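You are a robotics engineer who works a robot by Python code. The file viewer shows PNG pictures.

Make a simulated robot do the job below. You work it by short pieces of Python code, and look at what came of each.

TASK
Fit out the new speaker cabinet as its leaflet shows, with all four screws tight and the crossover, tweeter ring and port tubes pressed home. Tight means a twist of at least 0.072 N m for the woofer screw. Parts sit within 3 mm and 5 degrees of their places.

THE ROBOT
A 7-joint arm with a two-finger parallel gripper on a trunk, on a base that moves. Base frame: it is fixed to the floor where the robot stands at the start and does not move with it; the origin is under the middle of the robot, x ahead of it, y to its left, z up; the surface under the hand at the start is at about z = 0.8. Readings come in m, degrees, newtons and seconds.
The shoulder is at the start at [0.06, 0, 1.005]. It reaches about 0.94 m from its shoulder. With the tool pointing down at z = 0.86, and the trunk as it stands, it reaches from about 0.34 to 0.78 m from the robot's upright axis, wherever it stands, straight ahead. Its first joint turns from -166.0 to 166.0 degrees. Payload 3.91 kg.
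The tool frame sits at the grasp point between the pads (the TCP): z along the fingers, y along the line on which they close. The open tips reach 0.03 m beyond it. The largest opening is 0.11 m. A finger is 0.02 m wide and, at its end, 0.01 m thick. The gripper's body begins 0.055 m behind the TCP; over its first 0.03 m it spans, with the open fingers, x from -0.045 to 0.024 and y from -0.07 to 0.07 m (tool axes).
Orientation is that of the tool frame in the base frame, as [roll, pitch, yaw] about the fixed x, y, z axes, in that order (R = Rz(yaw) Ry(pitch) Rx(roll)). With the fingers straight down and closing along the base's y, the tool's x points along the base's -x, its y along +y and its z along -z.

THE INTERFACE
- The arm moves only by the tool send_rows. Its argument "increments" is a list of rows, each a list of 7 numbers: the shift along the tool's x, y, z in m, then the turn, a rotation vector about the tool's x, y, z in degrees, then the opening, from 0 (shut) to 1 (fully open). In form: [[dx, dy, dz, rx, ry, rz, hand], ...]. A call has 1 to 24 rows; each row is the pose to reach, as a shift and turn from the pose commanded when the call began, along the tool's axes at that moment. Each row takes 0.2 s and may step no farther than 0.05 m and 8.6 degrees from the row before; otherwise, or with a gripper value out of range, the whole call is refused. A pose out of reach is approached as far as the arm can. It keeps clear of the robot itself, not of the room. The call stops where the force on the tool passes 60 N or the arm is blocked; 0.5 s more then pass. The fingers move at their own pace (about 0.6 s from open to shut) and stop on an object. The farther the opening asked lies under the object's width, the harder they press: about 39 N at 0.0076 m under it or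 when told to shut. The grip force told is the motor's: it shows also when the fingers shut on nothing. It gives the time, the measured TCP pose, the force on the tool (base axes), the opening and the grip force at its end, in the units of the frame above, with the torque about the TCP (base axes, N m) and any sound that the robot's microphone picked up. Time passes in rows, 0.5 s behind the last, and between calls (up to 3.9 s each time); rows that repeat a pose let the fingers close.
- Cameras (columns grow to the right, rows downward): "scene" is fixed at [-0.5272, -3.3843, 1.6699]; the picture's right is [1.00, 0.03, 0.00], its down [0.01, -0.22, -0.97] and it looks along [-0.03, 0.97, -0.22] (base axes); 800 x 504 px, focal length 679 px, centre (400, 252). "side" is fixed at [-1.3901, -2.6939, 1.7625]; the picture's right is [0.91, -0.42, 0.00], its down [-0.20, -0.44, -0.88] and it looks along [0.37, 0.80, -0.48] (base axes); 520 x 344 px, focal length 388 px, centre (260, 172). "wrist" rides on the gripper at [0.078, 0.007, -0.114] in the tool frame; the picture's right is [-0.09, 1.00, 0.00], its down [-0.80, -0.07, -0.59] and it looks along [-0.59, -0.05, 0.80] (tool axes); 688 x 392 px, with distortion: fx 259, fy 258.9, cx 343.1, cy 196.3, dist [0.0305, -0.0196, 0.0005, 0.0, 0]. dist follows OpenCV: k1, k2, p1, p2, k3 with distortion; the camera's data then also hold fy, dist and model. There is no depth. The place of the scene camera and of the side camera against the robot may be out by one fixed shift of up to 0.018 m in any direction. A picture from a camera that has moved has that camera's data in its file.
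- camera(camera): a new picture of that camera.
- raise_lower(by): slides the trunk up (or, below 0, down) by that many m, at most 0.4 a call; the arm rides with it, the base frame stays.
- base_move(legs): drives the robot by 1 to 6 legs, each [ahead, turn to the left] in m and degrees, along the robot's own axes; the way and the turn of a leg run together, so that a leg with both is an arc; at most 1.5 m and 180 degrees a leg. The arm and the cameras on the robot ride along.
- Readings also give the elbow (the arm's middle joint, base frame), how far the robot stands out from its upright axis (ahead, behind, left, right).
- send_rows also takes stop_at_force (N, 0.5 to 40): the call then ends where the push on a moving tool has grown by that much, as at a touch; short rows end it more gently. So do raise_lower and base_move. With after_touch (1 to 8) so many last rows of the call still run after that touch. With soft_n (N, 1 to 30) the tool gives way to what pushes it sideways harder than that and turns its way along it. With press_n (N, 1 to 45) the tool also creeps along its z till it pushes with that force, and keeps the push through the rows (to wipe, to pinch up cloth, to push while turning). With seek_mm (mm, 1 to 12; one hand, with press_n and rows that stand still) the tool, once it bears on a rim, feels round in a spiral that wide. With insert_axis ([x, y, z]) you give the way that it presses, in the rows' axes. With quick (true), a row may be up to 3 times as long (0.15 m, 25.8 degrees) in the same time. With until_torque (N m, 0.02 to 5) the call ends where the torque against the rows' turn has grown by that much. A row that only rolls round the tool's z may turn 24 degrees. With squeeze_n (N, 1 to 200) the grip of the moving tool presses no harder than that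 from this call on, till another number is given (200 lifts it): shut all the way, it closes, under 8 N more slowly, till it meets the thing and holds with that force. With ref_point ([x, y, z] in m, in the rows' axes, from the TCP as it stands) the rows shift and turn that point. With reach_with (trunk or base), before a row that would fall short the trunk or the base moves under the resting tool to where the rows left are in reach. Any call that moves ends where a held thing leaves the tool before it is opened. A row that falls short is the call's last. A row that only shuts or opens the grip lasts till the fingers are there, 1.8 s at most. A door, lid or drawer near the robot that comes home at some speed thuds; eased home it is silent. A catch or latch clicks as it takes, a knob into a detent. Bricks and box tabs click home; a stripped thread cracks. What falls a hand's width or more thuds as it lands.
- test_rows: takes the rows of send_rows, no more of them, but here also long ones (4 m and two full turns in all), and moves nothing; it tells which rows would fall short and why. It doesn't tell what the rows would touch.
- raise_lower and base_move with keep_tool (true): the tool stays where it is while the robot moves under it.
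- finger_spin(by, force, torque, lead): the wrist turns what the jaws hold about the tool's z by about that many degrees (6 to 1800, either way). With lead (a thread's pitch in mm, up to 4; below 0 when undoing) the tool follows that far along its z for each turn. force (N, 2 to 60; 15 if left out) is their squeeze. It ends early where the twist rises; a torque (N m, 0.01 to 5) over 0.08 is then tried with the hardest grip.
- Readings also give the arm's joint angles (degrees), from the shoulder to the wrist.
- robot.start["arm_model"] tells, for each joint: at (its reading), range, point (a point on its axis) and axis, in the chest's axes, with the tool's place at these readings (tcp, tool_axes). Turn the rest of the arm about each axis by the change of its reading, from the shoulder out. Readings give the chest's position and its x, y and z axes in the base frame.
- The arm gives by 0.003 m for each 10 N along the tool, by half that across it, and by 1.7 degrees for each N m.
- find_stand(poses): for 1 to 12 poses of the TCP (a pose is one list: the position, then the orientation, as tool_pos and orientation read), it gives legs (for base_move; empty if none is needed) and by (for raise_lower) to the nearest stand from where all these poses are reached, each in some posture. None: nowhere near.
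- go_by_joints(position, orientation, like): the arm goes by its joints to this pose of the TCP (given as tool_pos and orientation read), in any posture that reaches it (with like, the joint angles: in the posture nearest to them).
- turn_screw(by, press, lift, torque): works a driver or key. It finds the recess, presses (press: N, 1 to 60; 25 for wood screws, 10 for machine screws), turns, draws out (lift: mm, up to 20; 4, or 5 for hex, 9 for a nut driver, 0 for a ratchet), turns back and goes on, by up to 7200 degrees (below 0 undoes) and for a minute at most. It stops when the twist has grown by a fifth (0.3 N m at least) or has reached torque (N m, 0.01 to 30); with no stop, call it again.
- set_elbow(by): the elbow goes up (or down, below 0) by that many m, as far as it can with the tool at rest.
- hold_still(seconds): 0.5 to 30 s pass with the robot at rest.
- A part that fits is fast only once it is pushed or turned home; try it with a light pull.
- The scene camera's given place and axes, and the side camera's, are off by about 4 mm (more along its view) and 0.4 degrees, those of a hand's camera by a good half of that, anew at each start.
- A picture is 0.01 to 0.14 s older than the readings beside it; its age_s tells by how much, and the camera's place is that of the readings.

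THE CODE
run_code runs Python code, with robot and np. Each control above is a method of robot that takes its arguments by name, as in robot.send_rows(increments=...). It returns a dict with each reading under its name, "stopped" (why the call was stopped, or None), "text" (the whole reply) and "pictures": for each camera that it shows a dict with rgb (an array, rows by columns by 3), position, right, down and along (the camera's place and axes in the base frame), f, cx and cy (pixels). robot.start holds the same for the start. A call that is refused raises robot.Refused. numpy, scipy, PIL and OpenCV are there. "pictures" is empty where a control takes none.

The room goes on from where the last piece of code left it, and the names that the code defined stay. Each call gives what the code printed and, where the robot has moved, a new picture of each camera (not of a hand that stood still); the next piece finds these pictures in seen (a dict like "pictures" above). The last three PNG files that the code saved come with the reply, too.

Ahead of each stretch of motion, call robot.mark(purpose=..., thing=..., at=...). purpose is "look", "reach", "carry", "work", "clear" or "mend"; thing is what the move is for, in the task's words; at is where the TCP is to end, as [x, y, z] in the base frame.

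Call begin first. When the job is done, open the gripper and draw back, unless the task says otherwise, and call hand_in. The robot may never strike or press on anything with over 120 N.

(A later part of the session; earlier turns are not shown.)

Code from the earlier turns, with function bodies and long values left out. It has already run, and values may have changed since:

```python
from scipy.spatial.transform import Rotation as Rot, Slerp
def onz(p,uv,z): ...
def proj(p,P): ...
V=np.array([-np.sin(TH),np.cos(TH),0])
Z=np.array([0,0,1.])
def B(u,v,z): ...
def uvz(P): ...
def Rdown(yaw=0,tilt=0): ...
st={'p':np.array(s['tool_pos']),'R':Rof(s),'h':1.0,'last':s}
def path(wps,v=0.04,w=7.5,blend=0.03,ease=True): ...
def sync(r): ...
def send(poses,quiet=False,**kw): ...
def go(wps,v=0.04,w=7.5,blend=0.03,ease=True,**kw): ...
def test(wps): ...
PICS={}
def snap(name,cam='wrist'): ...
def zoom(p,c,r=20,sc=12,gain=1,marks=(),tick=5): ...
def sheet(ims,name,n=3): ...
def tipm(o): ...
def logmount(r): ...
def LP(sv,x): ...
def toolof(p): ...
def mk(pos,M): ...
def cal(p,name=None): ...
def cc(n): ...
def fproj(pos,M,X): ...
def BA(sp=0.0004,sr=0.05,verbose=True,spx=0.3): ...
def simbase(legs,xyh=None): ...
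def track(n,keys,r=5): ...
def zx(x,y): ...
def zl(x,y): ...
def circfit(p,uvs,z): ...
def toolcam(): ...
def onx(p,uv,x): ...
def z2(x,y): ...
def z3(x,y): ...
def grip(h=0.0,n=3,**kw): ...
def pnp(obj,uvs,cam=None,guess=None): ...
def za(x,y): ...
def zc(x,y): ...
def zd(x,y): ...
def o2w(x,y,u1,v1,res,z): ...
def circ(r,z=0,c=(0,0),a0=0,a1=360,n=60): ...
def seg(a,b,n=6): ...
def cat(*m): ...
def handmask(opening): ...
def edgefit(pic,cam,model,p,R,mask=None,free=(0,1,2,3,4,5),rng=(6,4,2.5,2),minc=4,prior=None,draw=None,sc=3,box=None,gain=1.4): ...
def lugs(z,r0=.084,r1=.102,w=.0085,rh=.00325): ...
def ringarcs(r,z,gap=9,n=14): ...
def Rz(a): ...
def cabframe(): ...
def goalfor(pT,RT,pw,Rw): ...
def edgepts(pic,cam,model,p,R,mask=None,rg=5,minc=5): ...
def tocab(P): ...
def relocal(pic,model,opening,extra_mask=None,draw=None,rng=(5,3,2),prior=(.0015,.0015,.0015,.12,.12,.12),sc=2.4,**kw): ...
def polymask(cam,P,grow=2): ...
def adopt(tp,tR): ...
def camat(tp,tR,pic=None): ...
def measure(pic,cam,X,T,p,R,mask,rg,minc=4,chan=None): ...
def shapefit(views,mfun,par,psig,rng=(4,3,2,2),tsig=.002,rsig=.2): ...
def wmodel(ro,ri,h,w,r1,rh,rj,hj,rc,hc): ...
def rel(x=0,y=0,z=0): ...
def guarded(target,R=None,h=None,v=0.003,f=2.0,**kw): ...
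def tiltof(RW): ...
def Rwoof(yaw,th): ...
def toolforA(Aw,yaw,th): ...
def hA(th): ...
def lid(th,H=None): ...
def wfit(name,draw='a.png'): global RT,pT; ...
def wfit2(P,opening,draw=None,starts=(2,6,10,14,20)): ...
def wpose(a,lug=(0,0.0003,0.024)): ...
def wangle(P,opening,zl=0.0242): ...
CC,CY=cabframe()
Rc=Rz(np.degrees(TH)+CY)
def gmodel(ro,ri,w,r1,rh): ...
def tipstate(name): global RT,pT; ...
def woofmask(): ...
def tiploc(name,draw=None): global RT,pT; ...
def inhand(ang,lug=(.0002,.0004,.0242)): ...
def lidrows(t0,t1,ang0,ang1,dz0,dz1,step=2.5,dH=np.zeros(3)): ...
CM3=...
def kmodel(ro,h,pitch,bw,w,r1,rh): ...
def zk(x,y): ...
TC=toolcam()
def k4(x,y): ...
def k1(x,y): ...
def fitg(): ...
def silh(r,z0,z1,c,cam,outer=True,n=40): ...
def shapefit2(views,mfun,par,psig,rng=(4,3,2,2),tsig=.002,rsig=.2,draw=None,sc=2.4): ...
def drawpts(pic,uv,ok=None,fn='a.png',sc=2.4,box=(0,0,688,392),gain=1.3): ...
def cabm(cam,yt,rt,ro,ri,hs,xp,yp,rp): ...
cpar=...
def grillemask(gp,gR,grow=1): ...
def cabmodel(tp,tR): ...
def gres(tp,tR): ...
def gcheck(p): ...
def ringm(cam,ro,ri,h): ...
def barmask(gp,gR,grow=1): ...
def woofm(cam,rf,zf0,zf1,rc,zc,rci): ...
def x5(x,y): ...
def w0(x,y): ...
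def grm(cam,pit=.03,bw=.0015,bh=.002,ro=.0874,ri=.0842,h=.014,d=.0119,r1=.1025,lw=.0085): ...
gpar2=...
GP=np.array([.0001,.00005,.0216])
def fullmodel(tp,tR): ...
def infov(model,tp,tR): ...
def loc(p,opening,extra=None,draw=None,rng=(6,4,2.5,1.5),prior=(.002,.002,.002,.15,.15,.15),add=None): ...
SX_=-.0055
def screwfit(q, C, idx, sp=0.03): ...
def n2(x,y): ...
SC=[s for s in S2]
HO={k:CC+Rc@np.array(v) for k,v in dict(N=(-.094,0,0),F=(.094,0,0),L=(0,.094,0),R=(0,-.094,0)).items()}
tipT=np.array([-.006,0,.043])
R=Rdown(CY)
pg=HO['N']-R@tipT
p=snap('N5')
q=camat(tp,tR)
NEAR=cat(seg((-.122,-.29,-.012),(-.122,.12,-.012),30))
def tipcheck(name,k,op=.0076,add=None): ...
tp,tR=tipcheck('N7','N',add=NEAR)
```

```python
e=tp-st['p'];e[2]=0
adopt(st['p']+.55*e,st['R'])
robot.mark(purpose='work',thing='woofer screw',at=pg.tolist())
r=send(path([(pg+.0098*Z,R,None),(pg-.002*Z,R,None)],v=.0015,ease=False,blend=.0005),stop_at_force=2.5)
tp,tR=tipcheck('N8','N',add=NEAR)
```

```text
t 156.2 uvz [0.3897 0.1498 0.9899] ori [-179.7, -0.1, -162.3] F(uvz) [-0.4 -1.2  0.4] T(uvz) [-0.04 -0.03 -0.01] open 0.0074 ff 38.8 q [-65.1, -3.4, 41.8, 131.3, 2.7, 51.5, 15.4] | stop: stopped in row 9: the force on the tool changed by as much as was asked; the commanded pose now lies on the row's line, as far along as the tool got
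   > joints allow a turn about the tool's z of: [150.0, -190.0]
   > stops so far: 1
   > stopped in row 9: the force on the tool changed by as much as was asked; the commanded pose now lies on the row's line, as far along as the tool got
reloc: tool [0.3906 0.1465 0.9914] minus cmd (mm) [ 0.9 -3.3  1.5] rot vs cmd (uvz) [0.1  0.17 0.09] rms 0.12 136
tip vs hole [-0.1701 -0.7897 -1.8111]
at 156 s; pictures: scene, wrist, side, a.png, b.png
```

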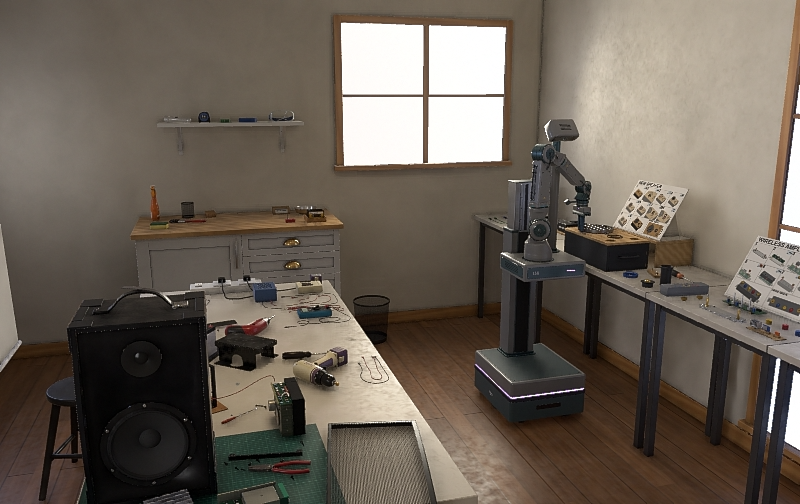

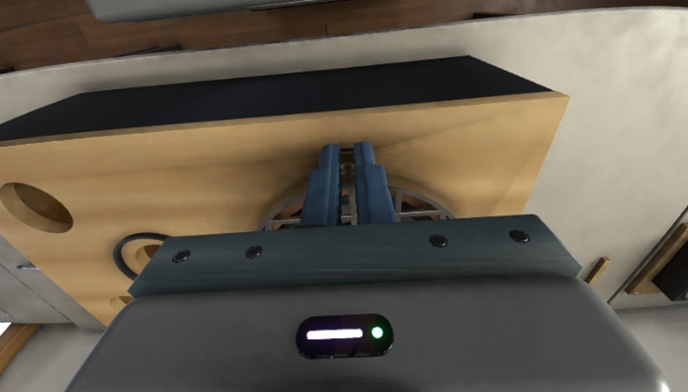

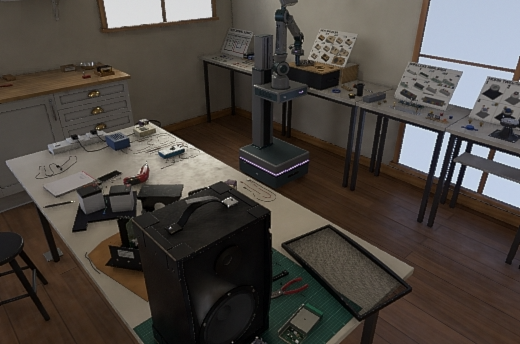

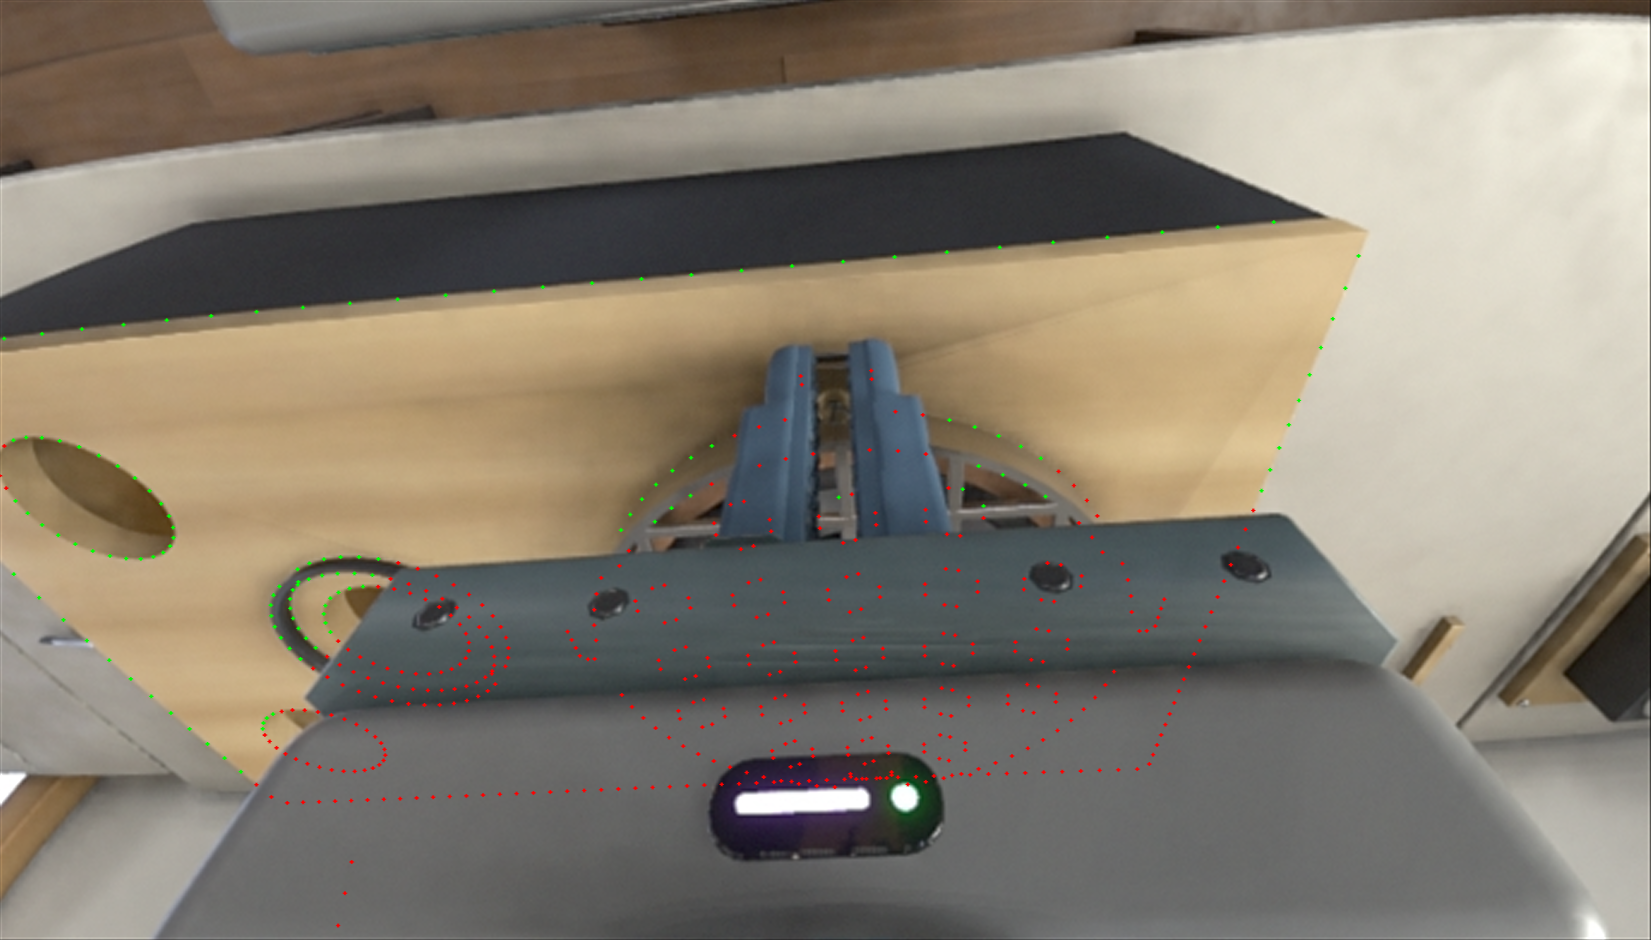

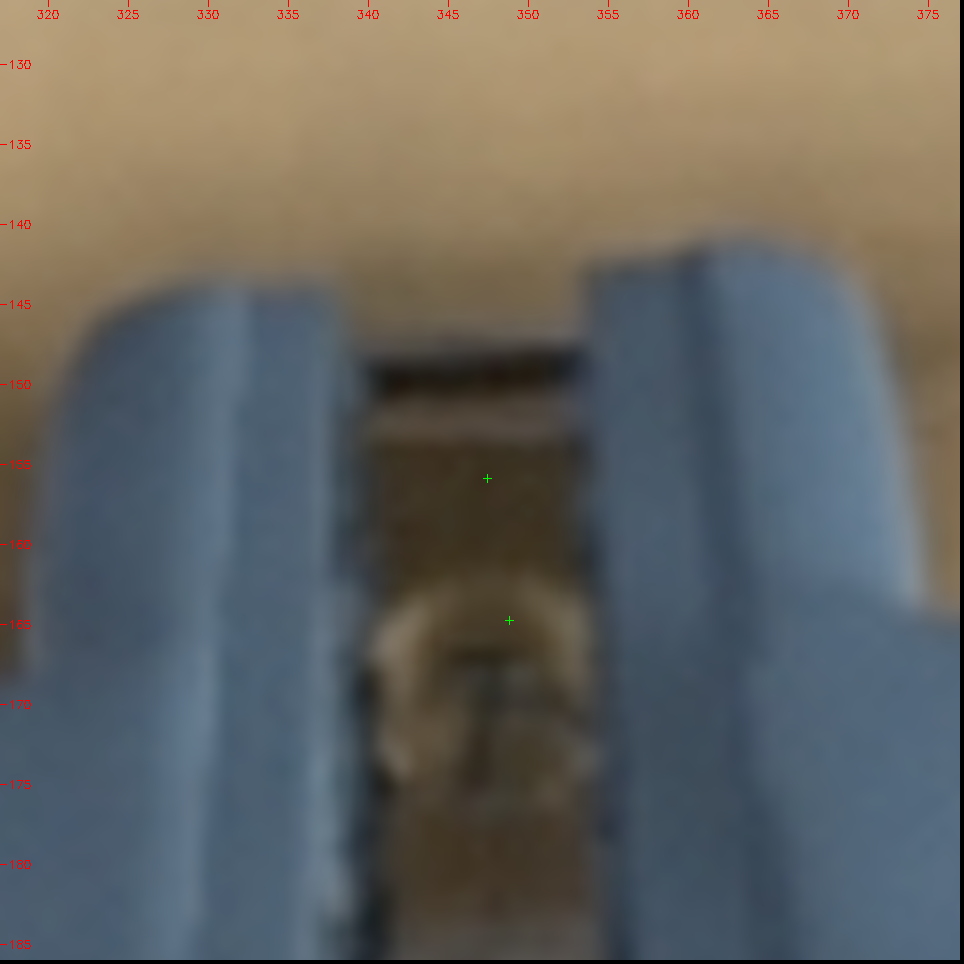

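```python
adopt(tp,tR)
robot.mark(purpose='clear',thing='woofer screw',at=(st['p']+.04*Z).tolist())
def release(h,up,v=.015,n=2):
    p0=st['p'].copy();poses=[(p0,st['R'],h)]*n
    st0=dict(st);st['h']=h
    poses+=path([(p0+.012*Z,None,None),(p0+up*Z,None,None)],v=v);st.update(st0)
    return send(poses)
r=release(.2,.035)
p=snap('N9');tp,tR=loc(p,r['opening'],add=NEAR);q=camat(tp,tR)
sheet([zoom(p,proj(q,HO['N']+.015*Z),24,20,1.2,marks=[proj(q,HO['N']+z*Z) for z in(.01,.015,.02)],tick=5)],'b.png',1)
```

```text
t 157.8 uvz [0.389  0.1487 1.0257] ori [-179.7, -0.1, -162.3] F(uvz) [-0.5  0.5  0.4] T(uvz) [0.03 0.01 0.  ] open 0.0215 ff 0.0 q [-64.7, -7.5, 40.2, 127.8, 5.5, 58.3, 12.0] | stop: None
   > joints allow a turn about the tool's z of: [10.0, -190.0]
   > stops so far: 1
reloc: tool [0.3898 0.1464 1.0272] minus cmd (mm) [-0.8 -0.1  0.8] rot vs cmd (uvz) [-0.01 -0.03  0.02] rms 0.17 185
at 158 s; pictures: scene, wrist, side, b.png
```

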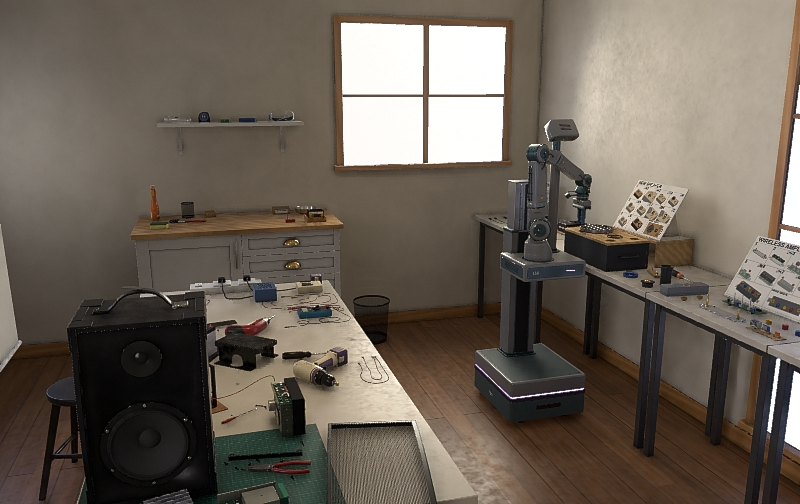

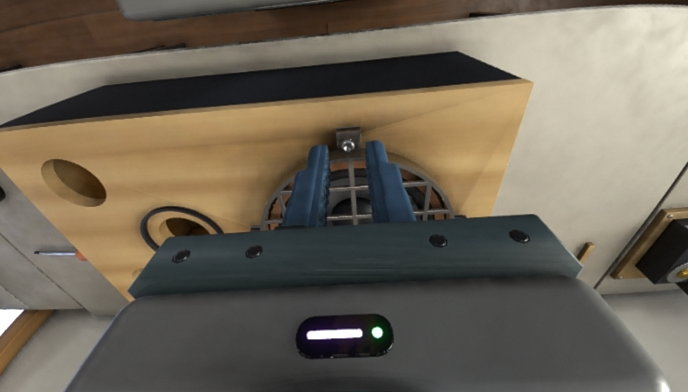

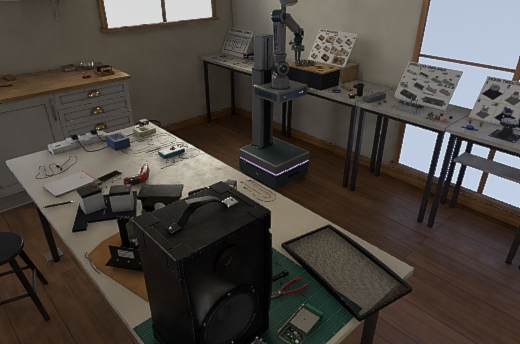

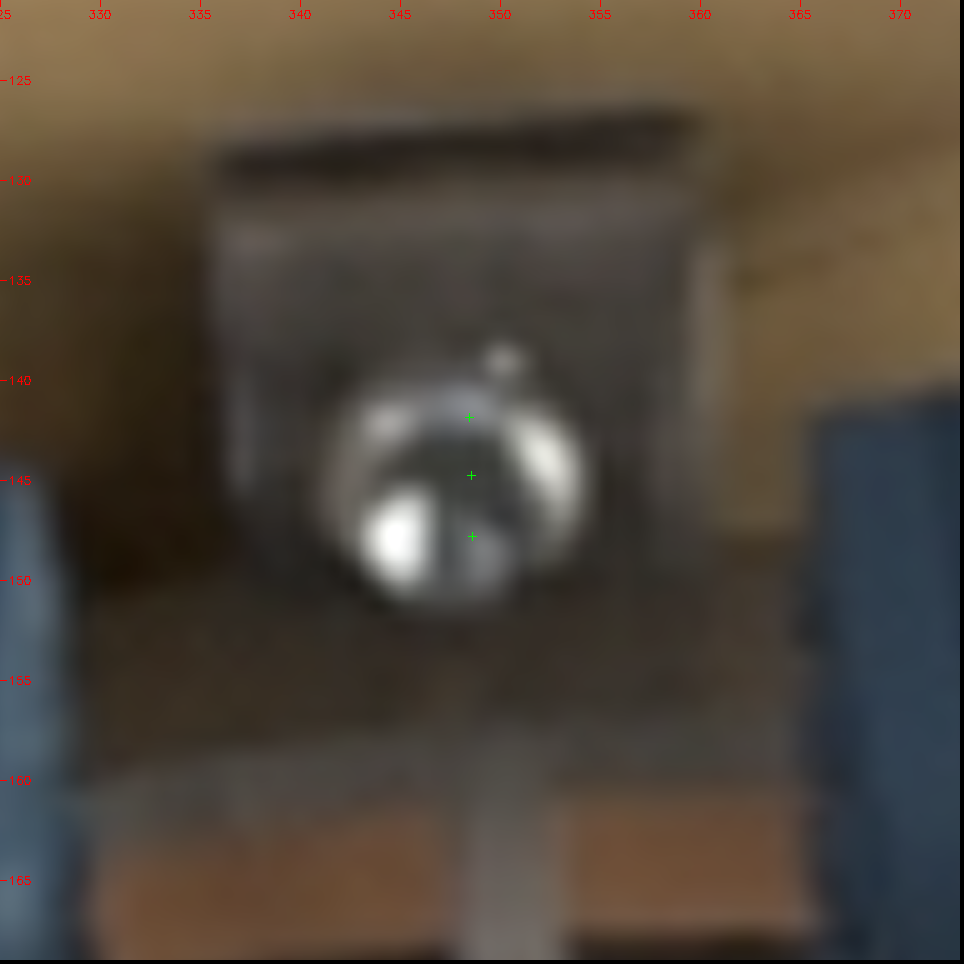

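```python
def tgt(k,yaw):
    R=Rdown(yaw);return SC[k]-R@np.array([SX_,0,.0225]),R
pg,R=tgt(3,-90)
wp=[(B(.45,-.03,1.04),Rdown(-15),None),(pg+.19*Z,R,None),(pg+.05*Z,R,None)]
test([(a,b) for a,b,c in wp]+[(pg,R)])
robot.mark(purpose='reach',thing='woofer screw',at=pg.tolist())
def slowend(wps,last,v=.04,vs=.008,blend=.06,w=7.5):
    """fast path, then a slow straight finish"""
    poses=path(wps,v=v,w=w,blend=blend);st0=dict(st);st['p'],st['R'],st['h']=poses[-1]
    poses+=path([last],v=vs,ease=False);st.update(st0);return poses
r=send(slowend(wp,(pg+.028*Z,R,None)))
p=snap('N10');q=cal(p)
sheet([zoom(p,proj(q,SC[3]),50,9,1.3,marks=proj(q,np.array(SC)),tick=10)],'a.png',1)
```

```text
every row is in reach
t 162.8 uvz [ 0.5563 -0.3009  0.8729] ori [179.8, -0.1, 107.2] F(uvz) [ 0.1 -0.6 -0.1] T(uvz) [-0.03 -0.    0.  ] open 0.0215 ff 0.1 q [-49.0, 41.7, 5.1, 86.1, -3.9, 52.1, 55.9] | stop: None
   > joints allow a turn about the tool's z of: [160.0, -260.0]
   > stops so far: 1
at 163 s; pictures: scene, wrist, side, a.png
```

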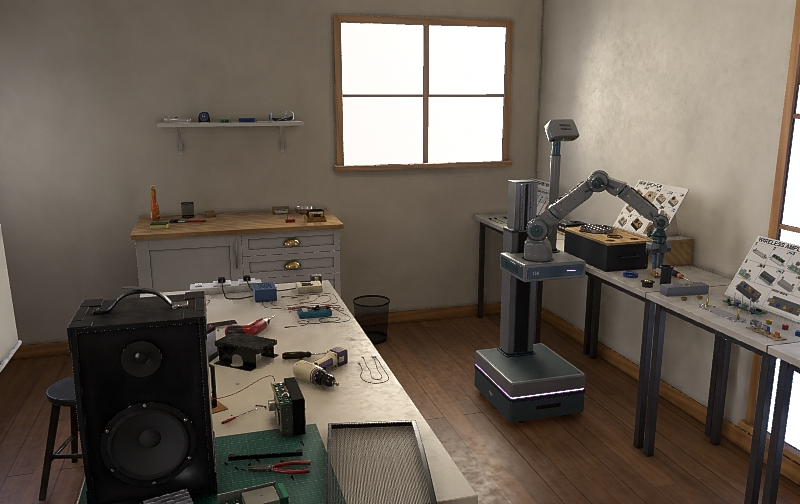

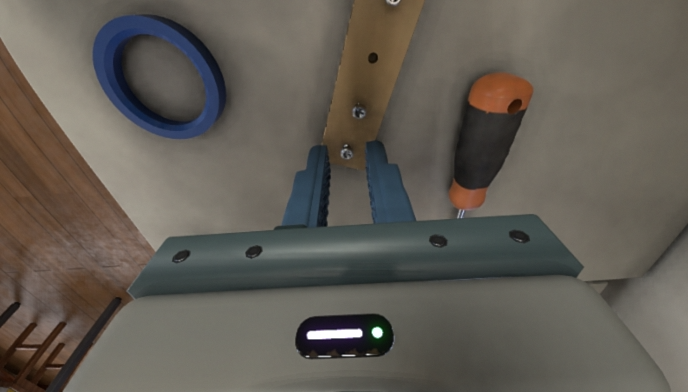

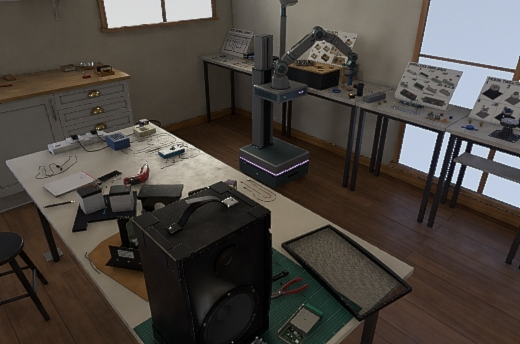

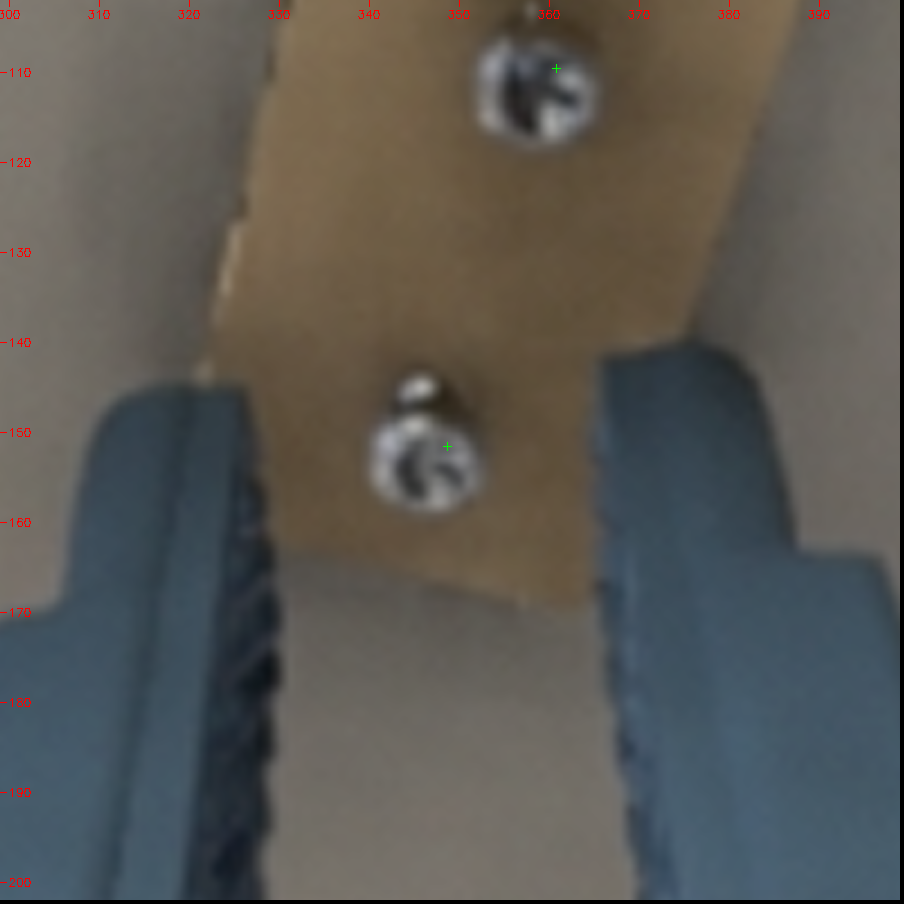

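```python
def fixon(q,uv,Pw):
    """tool pose from one known point seen at uv (height and attitude from the readings)"""
    X=onz(q,np.array(uv,float),Pw[2]);tp=q['tp']+Pw-X
    print('in tool',((X-q['tp'])@q['tR']*1e3).round(1),'tool minus cmd',(uvz(tp-st['p'])*1e3).round(1),'rot',uvz(Rot.from_matrix(q['tR']@st['R'].T).as_rotvec(degrees=True)).round(2));return tp,q['tR']
print(np.linalg.norm(onz(q,np.array([346.6,154.]),SC[3][2])-onz(q,np.array([358.6,112.5]),SC[3][2])))
tp,tR=fixon(q,(346.6,154),SC[3])
```

```text
0.030023947977264754
in tool [-8.4 -0.7 50.5] tool minus cmd [0.4 2.8 0.1] rot [ 0.17 -0.37 -0.05]
at 163 s; pictures: none, as the robot has not moved
```

```python
adopt(tp,tR)
r=go([(pg+.016*Z,R,None),(pg,R,None)],v=.008,blend=.008)
p=snap('N11');q=cal(p);c=proj(TC,np.array([SX_,0,.0225]))
sheet([zoom(p,c,60,8,1.3,marks=[c],tick=10),zoom(p,c,12,40,1.3,marks=[c],tick=2)],'a.png',2)
```

```text
t 164.1 uvz [ 0.5557 -0.3047  0.8446] ori [-179.7, 0.2, 107.3] F(uvz) [-0.9  1.1 -0.1] T(uvz) [ 0.02  0.04 -0.02] open 0.0215 ff 0.0 q [-49.3, 44.5, 4.5, 86.2, -4.5, 49.6, 56.2] | stop: None
   > joints allow a turn about the tool's z of: [160.0, -260.0]
   > stops so far: 1
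at 164 s; pictures: scene, wrist, side, a.png
```

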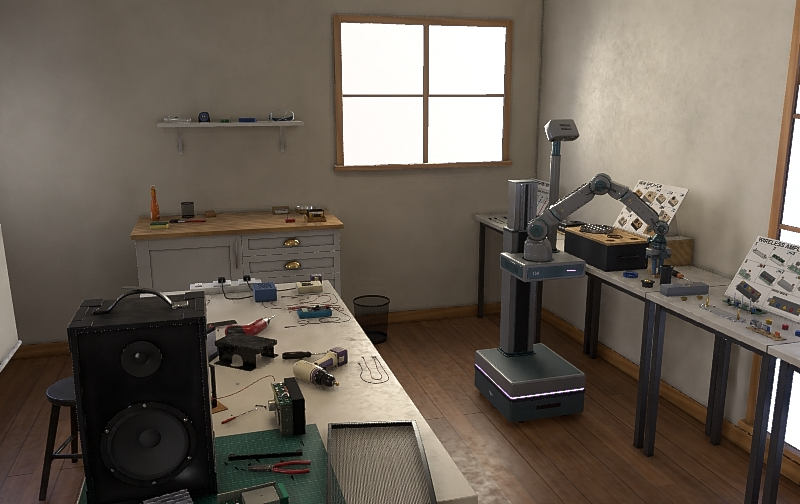

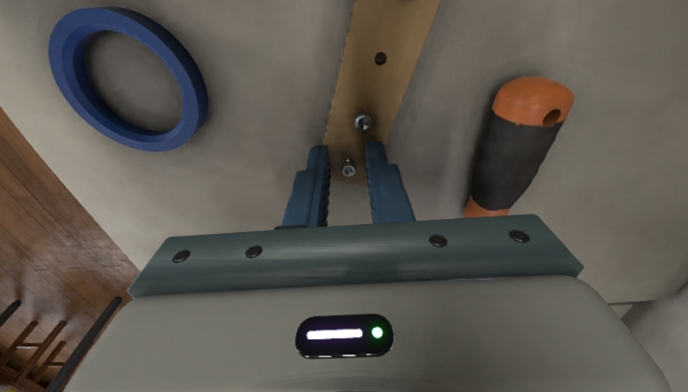

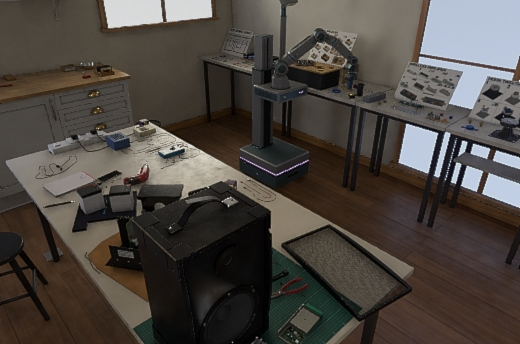

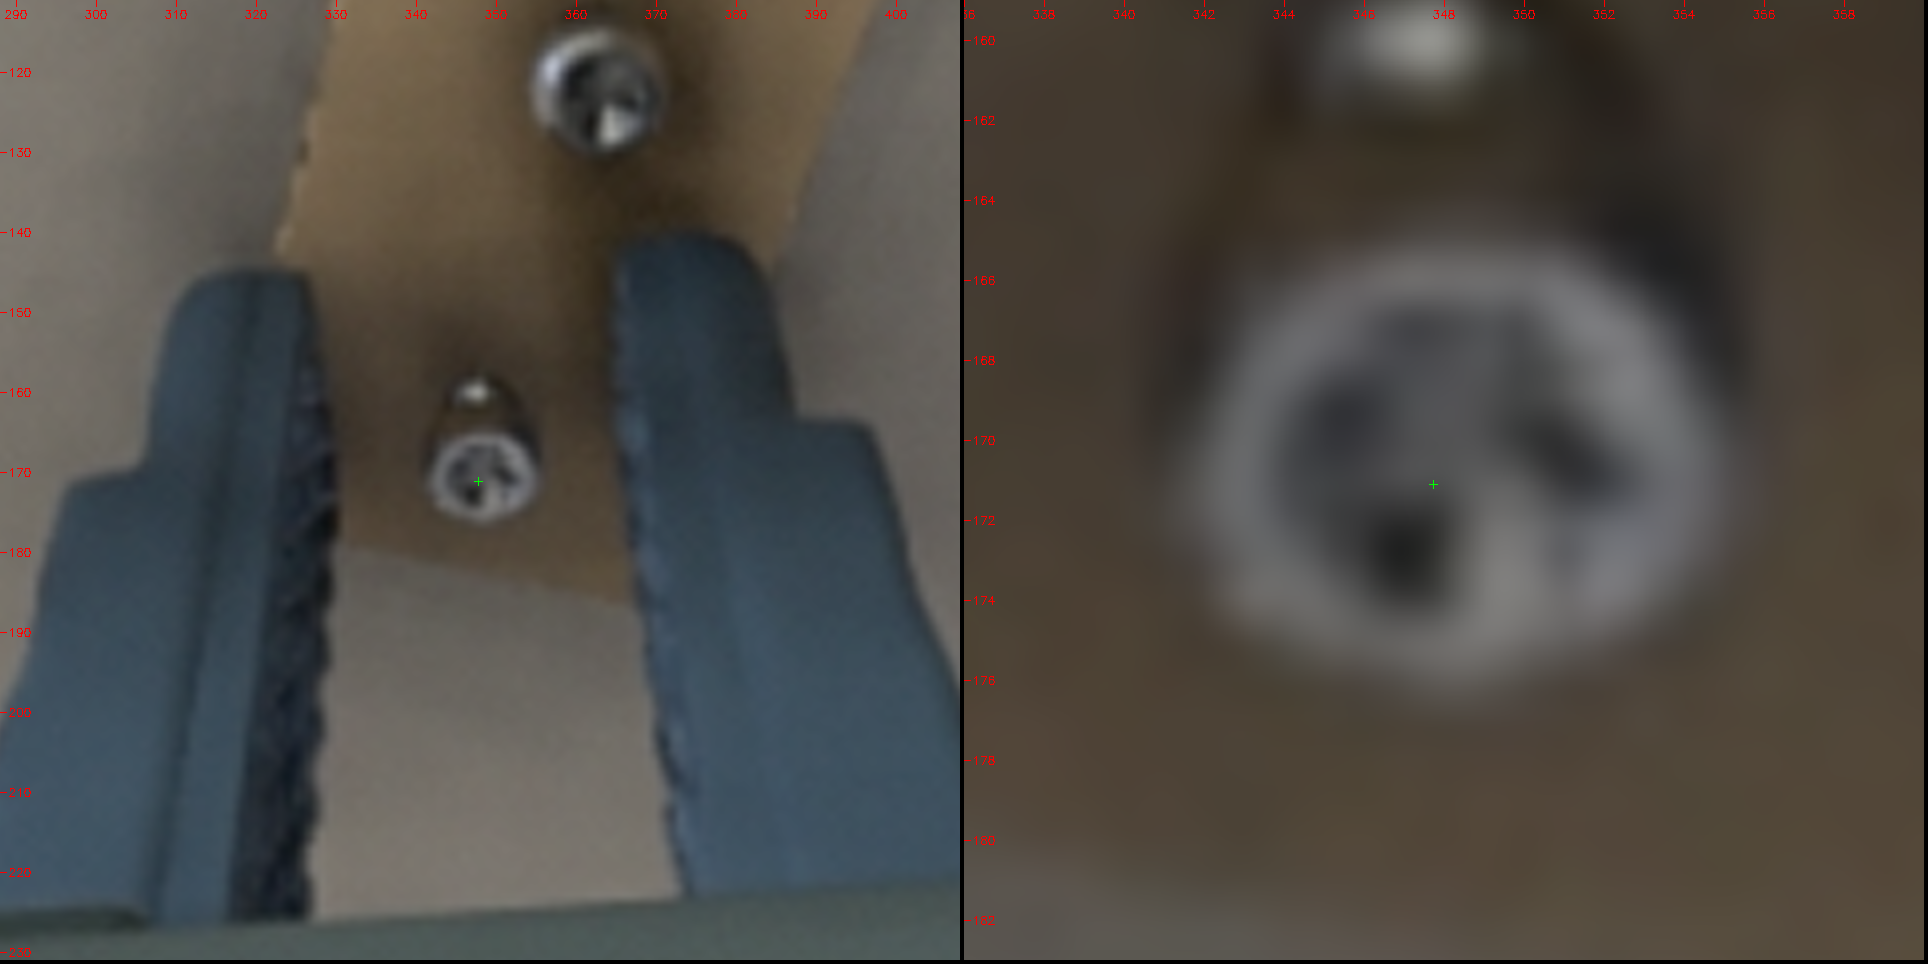

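```python
tipT=np.array([-.0053,0,.0427])
r=grip(0,2)
R=Rdown(CY-90);pg=HO['L']-R@tipT
robot.mark(purpose='carry',thing='woofer screw',at=pg.tolist())
p0=st['p'].copy()
def slowstart(first,wps,last,v=.04,vs=.008,ve=.005,blend=.07,w=7.5):
    st0=dict(st);poses=path([first],v=vs,ease=False);st['p'],st['R'],st['h']=poses[-1]
    poses+=slowend(wps,last,v,ve,blend,w) if last is not None else path(wps,v=v,w=w,blend=blend);st.update(st0);return poses
wp=[(p0+.2*Z,None,None),(pg+.058*Z-.01*V,R,None),(pg+.03*Z,R,None)]
test([(a,R) for a,b,c in wp]+[(pg,R)])
r=send(slowstart((p0+.016*Z,None,None),wp,(pg+.016*Z,R,None)))
LEFT=cat(seg((-.115,.128,-.012),(.115,.128,-.012),20))
def edges_for(tp,tR):
    c=tocab(camat(tp,tR)['position']);m=[]
    if c[0]<-.125: m.append(seg((-.122,-.29,-.012),(-.122,.12,-.012),30))
    else: m.append(seg((-.122,-.29,0),(-.122,.12,0),30))
    m.append(seg((.122,-.29,-.012*(c[0]>.125)),(.122,.12,-.012*(c[0]>.125)),30))
    m.append(seg((-.115,.128,-.012*(c[1]>.131)),(.115,.128,-.012*(c[1]>.131)),20))
    m.append(seg((-.115,-.3003,-.012*(c[1]<-.303)),(.115,-.3003,-.012*(c[1]<-.303)),20))
    return cat(*m)
def fullmodel(tp,tR):
    c=tocab(camat(tp,tR)['position']);X,T=grm(c-GP,.03,*gpar2);a,b=cabm(c,*cpar);n0=(np.abs(CM3[0][:,2])<1e-6).sum()
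    return cat((a[n0:],b[n0:]),(X+GP,T),edges_for(tp,tR),(CM3[0][CM3[0][:,2]>1e-6],CM3[1][CM3[0][:,2]>1e-6]))
tp,tR=tipcheck('N12','L')
```

```text
t 164.8 uvz [ 0.5558 -0.3049  0.8448] ori [-179.7, 0.2, 107.3] F(uvz) [-0.1 -0.5  0.6] T(uvz) [-0.02  0.02  0.  ] open 0.0077 ff 39.0 q [-49.4, 44.5, 4.5, 86.1, -4.6, 49.6, 56.2] | stop: None
   > mean force: [-0.06, 0.05, 0.89]
   > joints allow a turn about the tool's z of: [160.0, -260.0]
   > stops so far: 1
every row is in reach
t 167.9 uvz [ 0.5318 -0.0933  1.0472] ori [-179.7, 0.2, 107.3] F(uvz) [ 0.1 -1.9 -0.8] T(uvz) [-0.03  0.01  0.01] open 0.0077 ff 39.5 q [-63.1, 14.4, 10.5, 100.3, -3.2, 65.8, 75.3] | stop: None
   > joints allow a turn about the tool's z of: [100.0, -300.0]
   > stops so far: 1
t 170.8 uvz [0.4899 0.2489 1.0072] ori [-179.7, 0.1, 107.7] F(uvz) [ 0.3  0.2 -0.2] T(uvz) [ 0.01 -0.    0.01] open 0.0077 ff 39.1 q [-92.6, 15.7, 27.9, 107.1, -8.4, 59.4, 124.1] | stop: None
   > joints allow a turn about the tool's z of: [50.0, -350.0]
   > stops so far: 1
reloc: tool [0.4895 0.2469 1.0088] minus cmd (mm) [-0.1 -0.5 -0.1] rot vs cmd (uvz) [-0.   -0.14  0.06] rms 0.16 68
tip vs hole [ 0.0029 -0.4526 15.9093]
at 171 s; pictures: scene, wrist, side, a.png, b.png
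```

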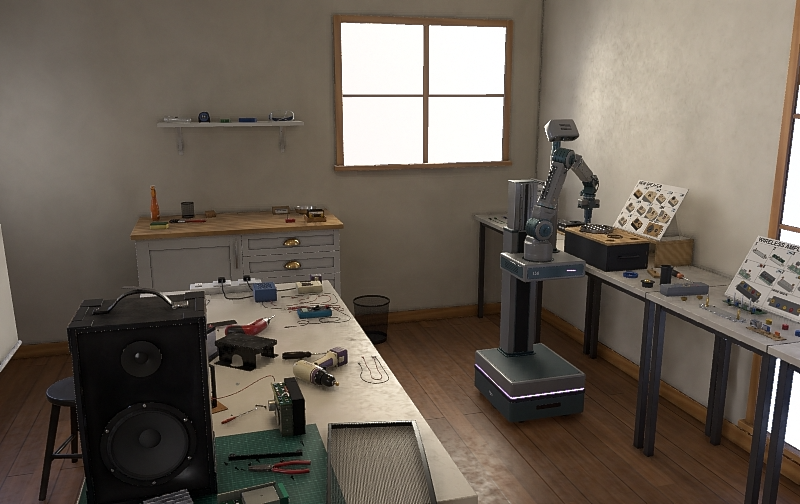

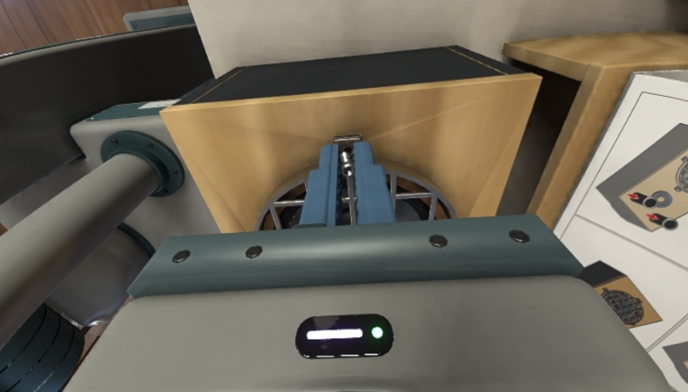

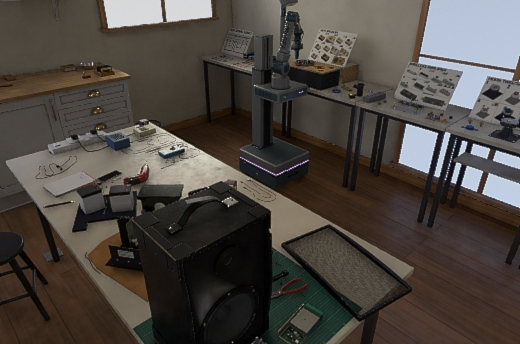

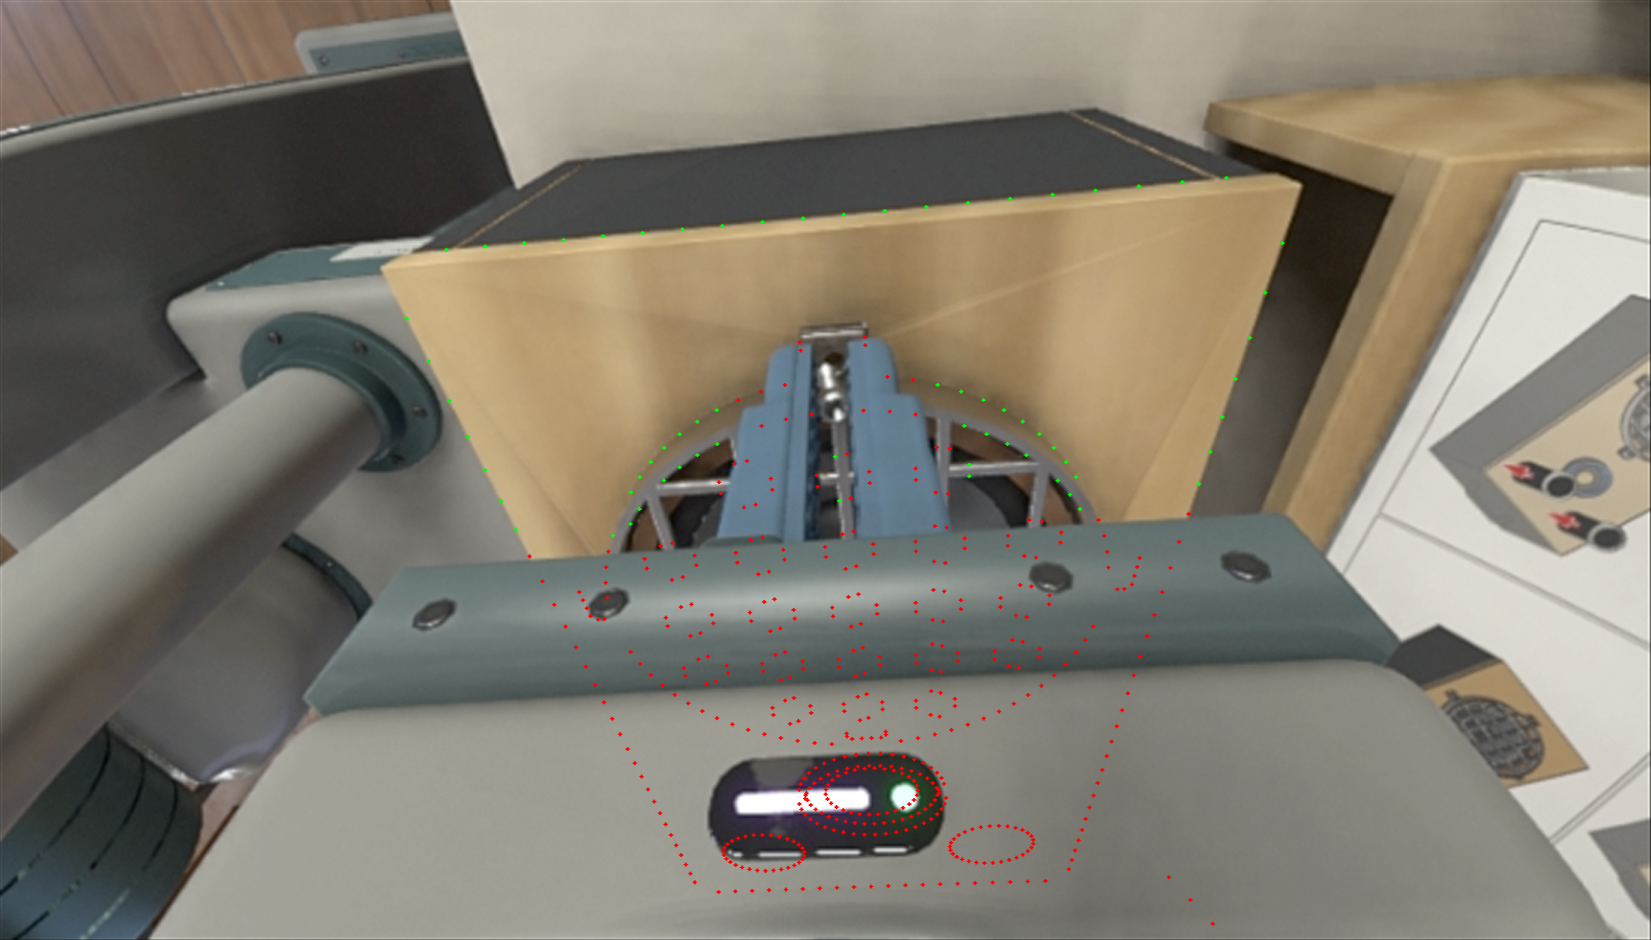

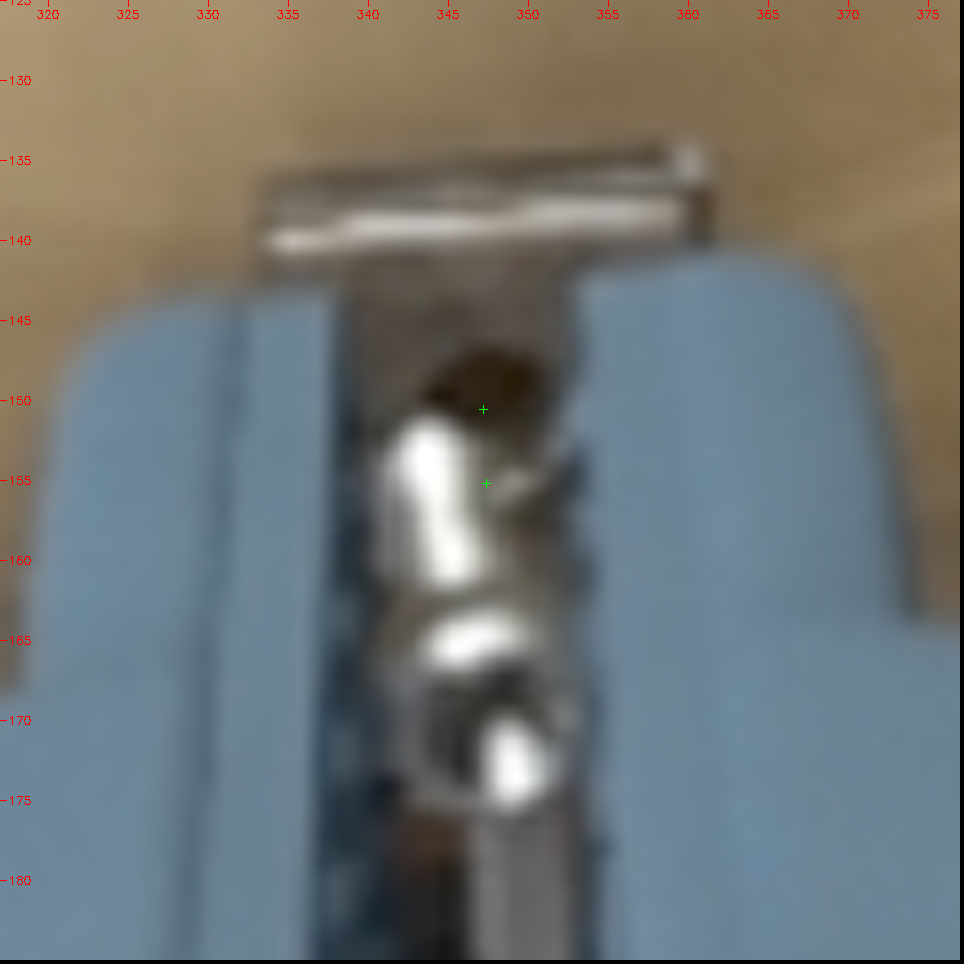

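```python
p=PICS['N12']
def screwmarks(head,tip):
    head=np.array(head);tip=np.array(tip);a=(tip-head)/np.linalg.norm(tip-head);e1=np.cross(a,[0,1,0]);e1/=np.linalg.norm(e1);e2=np.cross(a,e1);M=[]
    for c,rr in((head,.00425),(tip,.0025)):
        for t in np.radians(np.arange(0,360,45)): M.append(proj(TC,c+rr*(np.cos(t)*e1+np.sin(t)*e2)))
    return M
sheet([zoom(p,(347,162),16,28,1.0,tick=2),zoom(p,(347,162),16,28,1.6,tick=2,marks=screwmarks((-.0053,0,.0225),(-.0046,-.0016,.0427)))],'a.png',2)
```

```text
at 171 s; pictures: a.png
```

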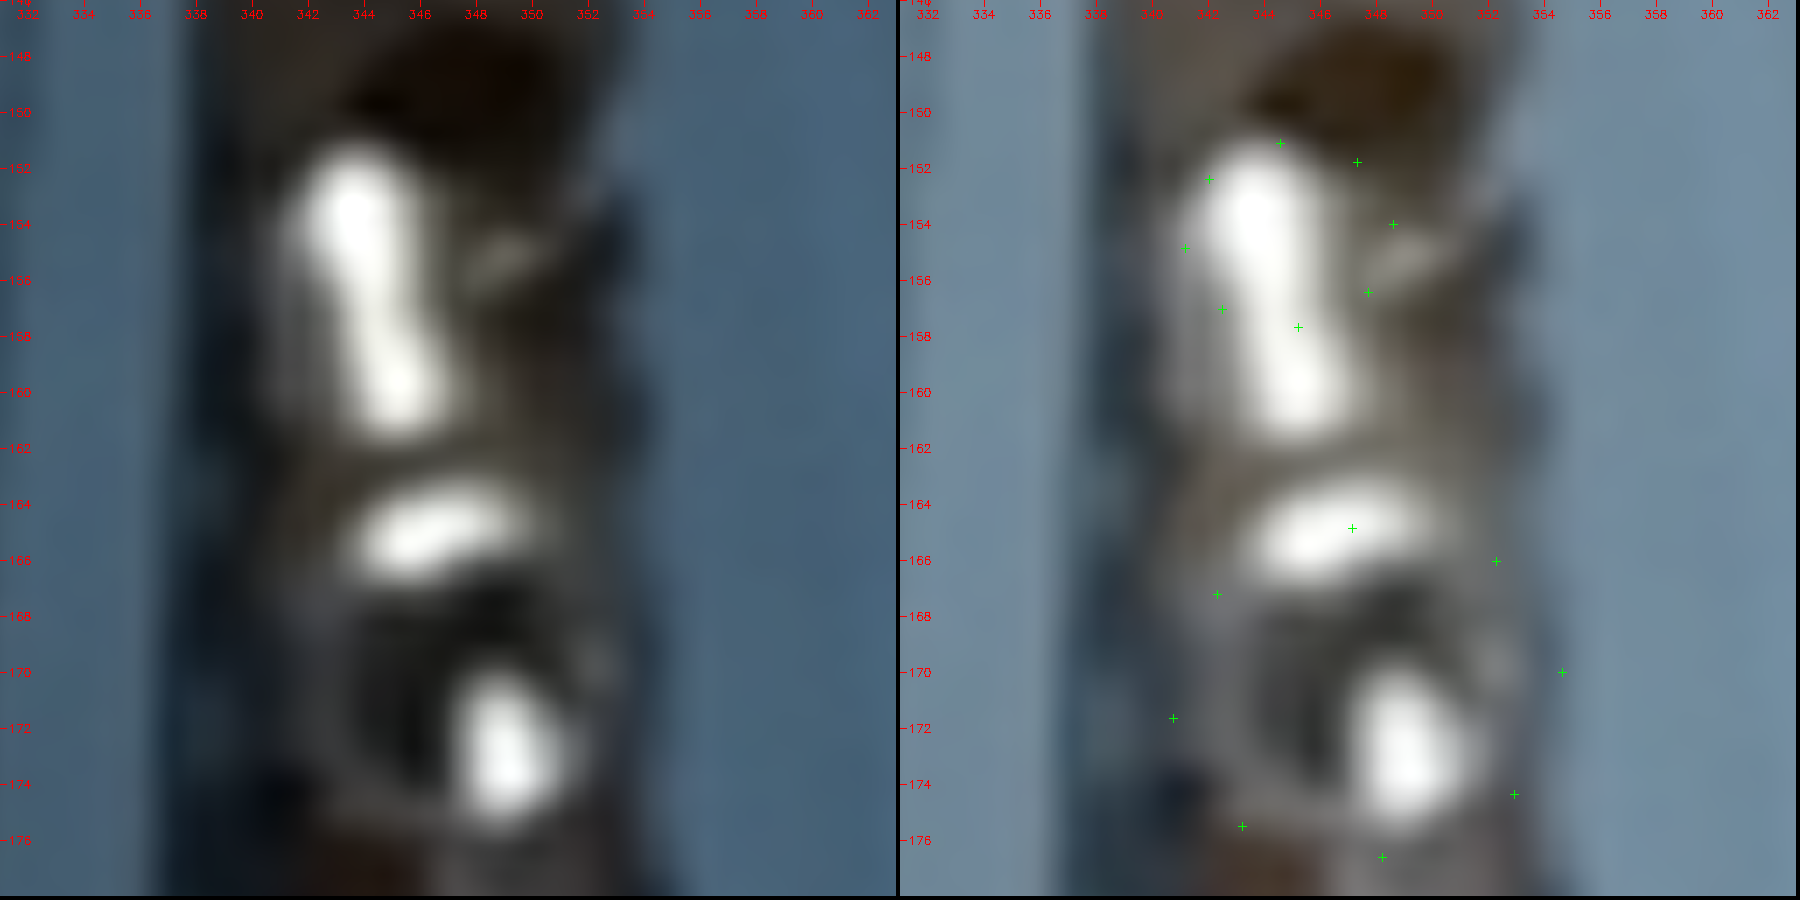

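```python
def alignR(R,a):
    a=np.array(a,float)/np.linalg.norm(a);ax=np.cross(a,[0,0,1]);s=np.linalg.norm(ax)
    return R@Rot.from_rotvec(ax/max(s,1e-9)*np.arcsin(s)).as_matrix()
tipT=np.array([-.0049,-.002,.0425])
R=alignR(Rdown(CY-90),[.01,-.085,1]);pg=HO['L']-R@tipT
adopt(tp,st['R'])
r=go([(pg+.0115*Z,R,None)],v=.002,w=2)
tp,tR=tipcheck('N13','L')
```

```text
t 172.1 uvz [0.4891 0.2477 1.0031] ori [175.5, 0.7, 107.7] F(uvz) [-0.6 -0.6 -0.2] T(uvz) [-0.02  0.01  0.  ] open 0.0077 ff 38.6 q [-93.6, 13.6, 27.4, 110.6, -11.2, 54.1, 126.8] | stop: None
   > joints allow a turn about the tool's z of: [30.0, -350.0]
   > stops so far: 1
reloc: tool [0.4875 0.2457 1.0045] minus cmd (mm) [-0.5 -1.6  0.3] rot vs cmd (uvz) [-0.12 -0.   -0.01] rms 0.17 71
tip vs hole [-0.5355 -1.7091 11.8292]
at 172 s; pictures: scene, wrist, side, a.png, b.png
```

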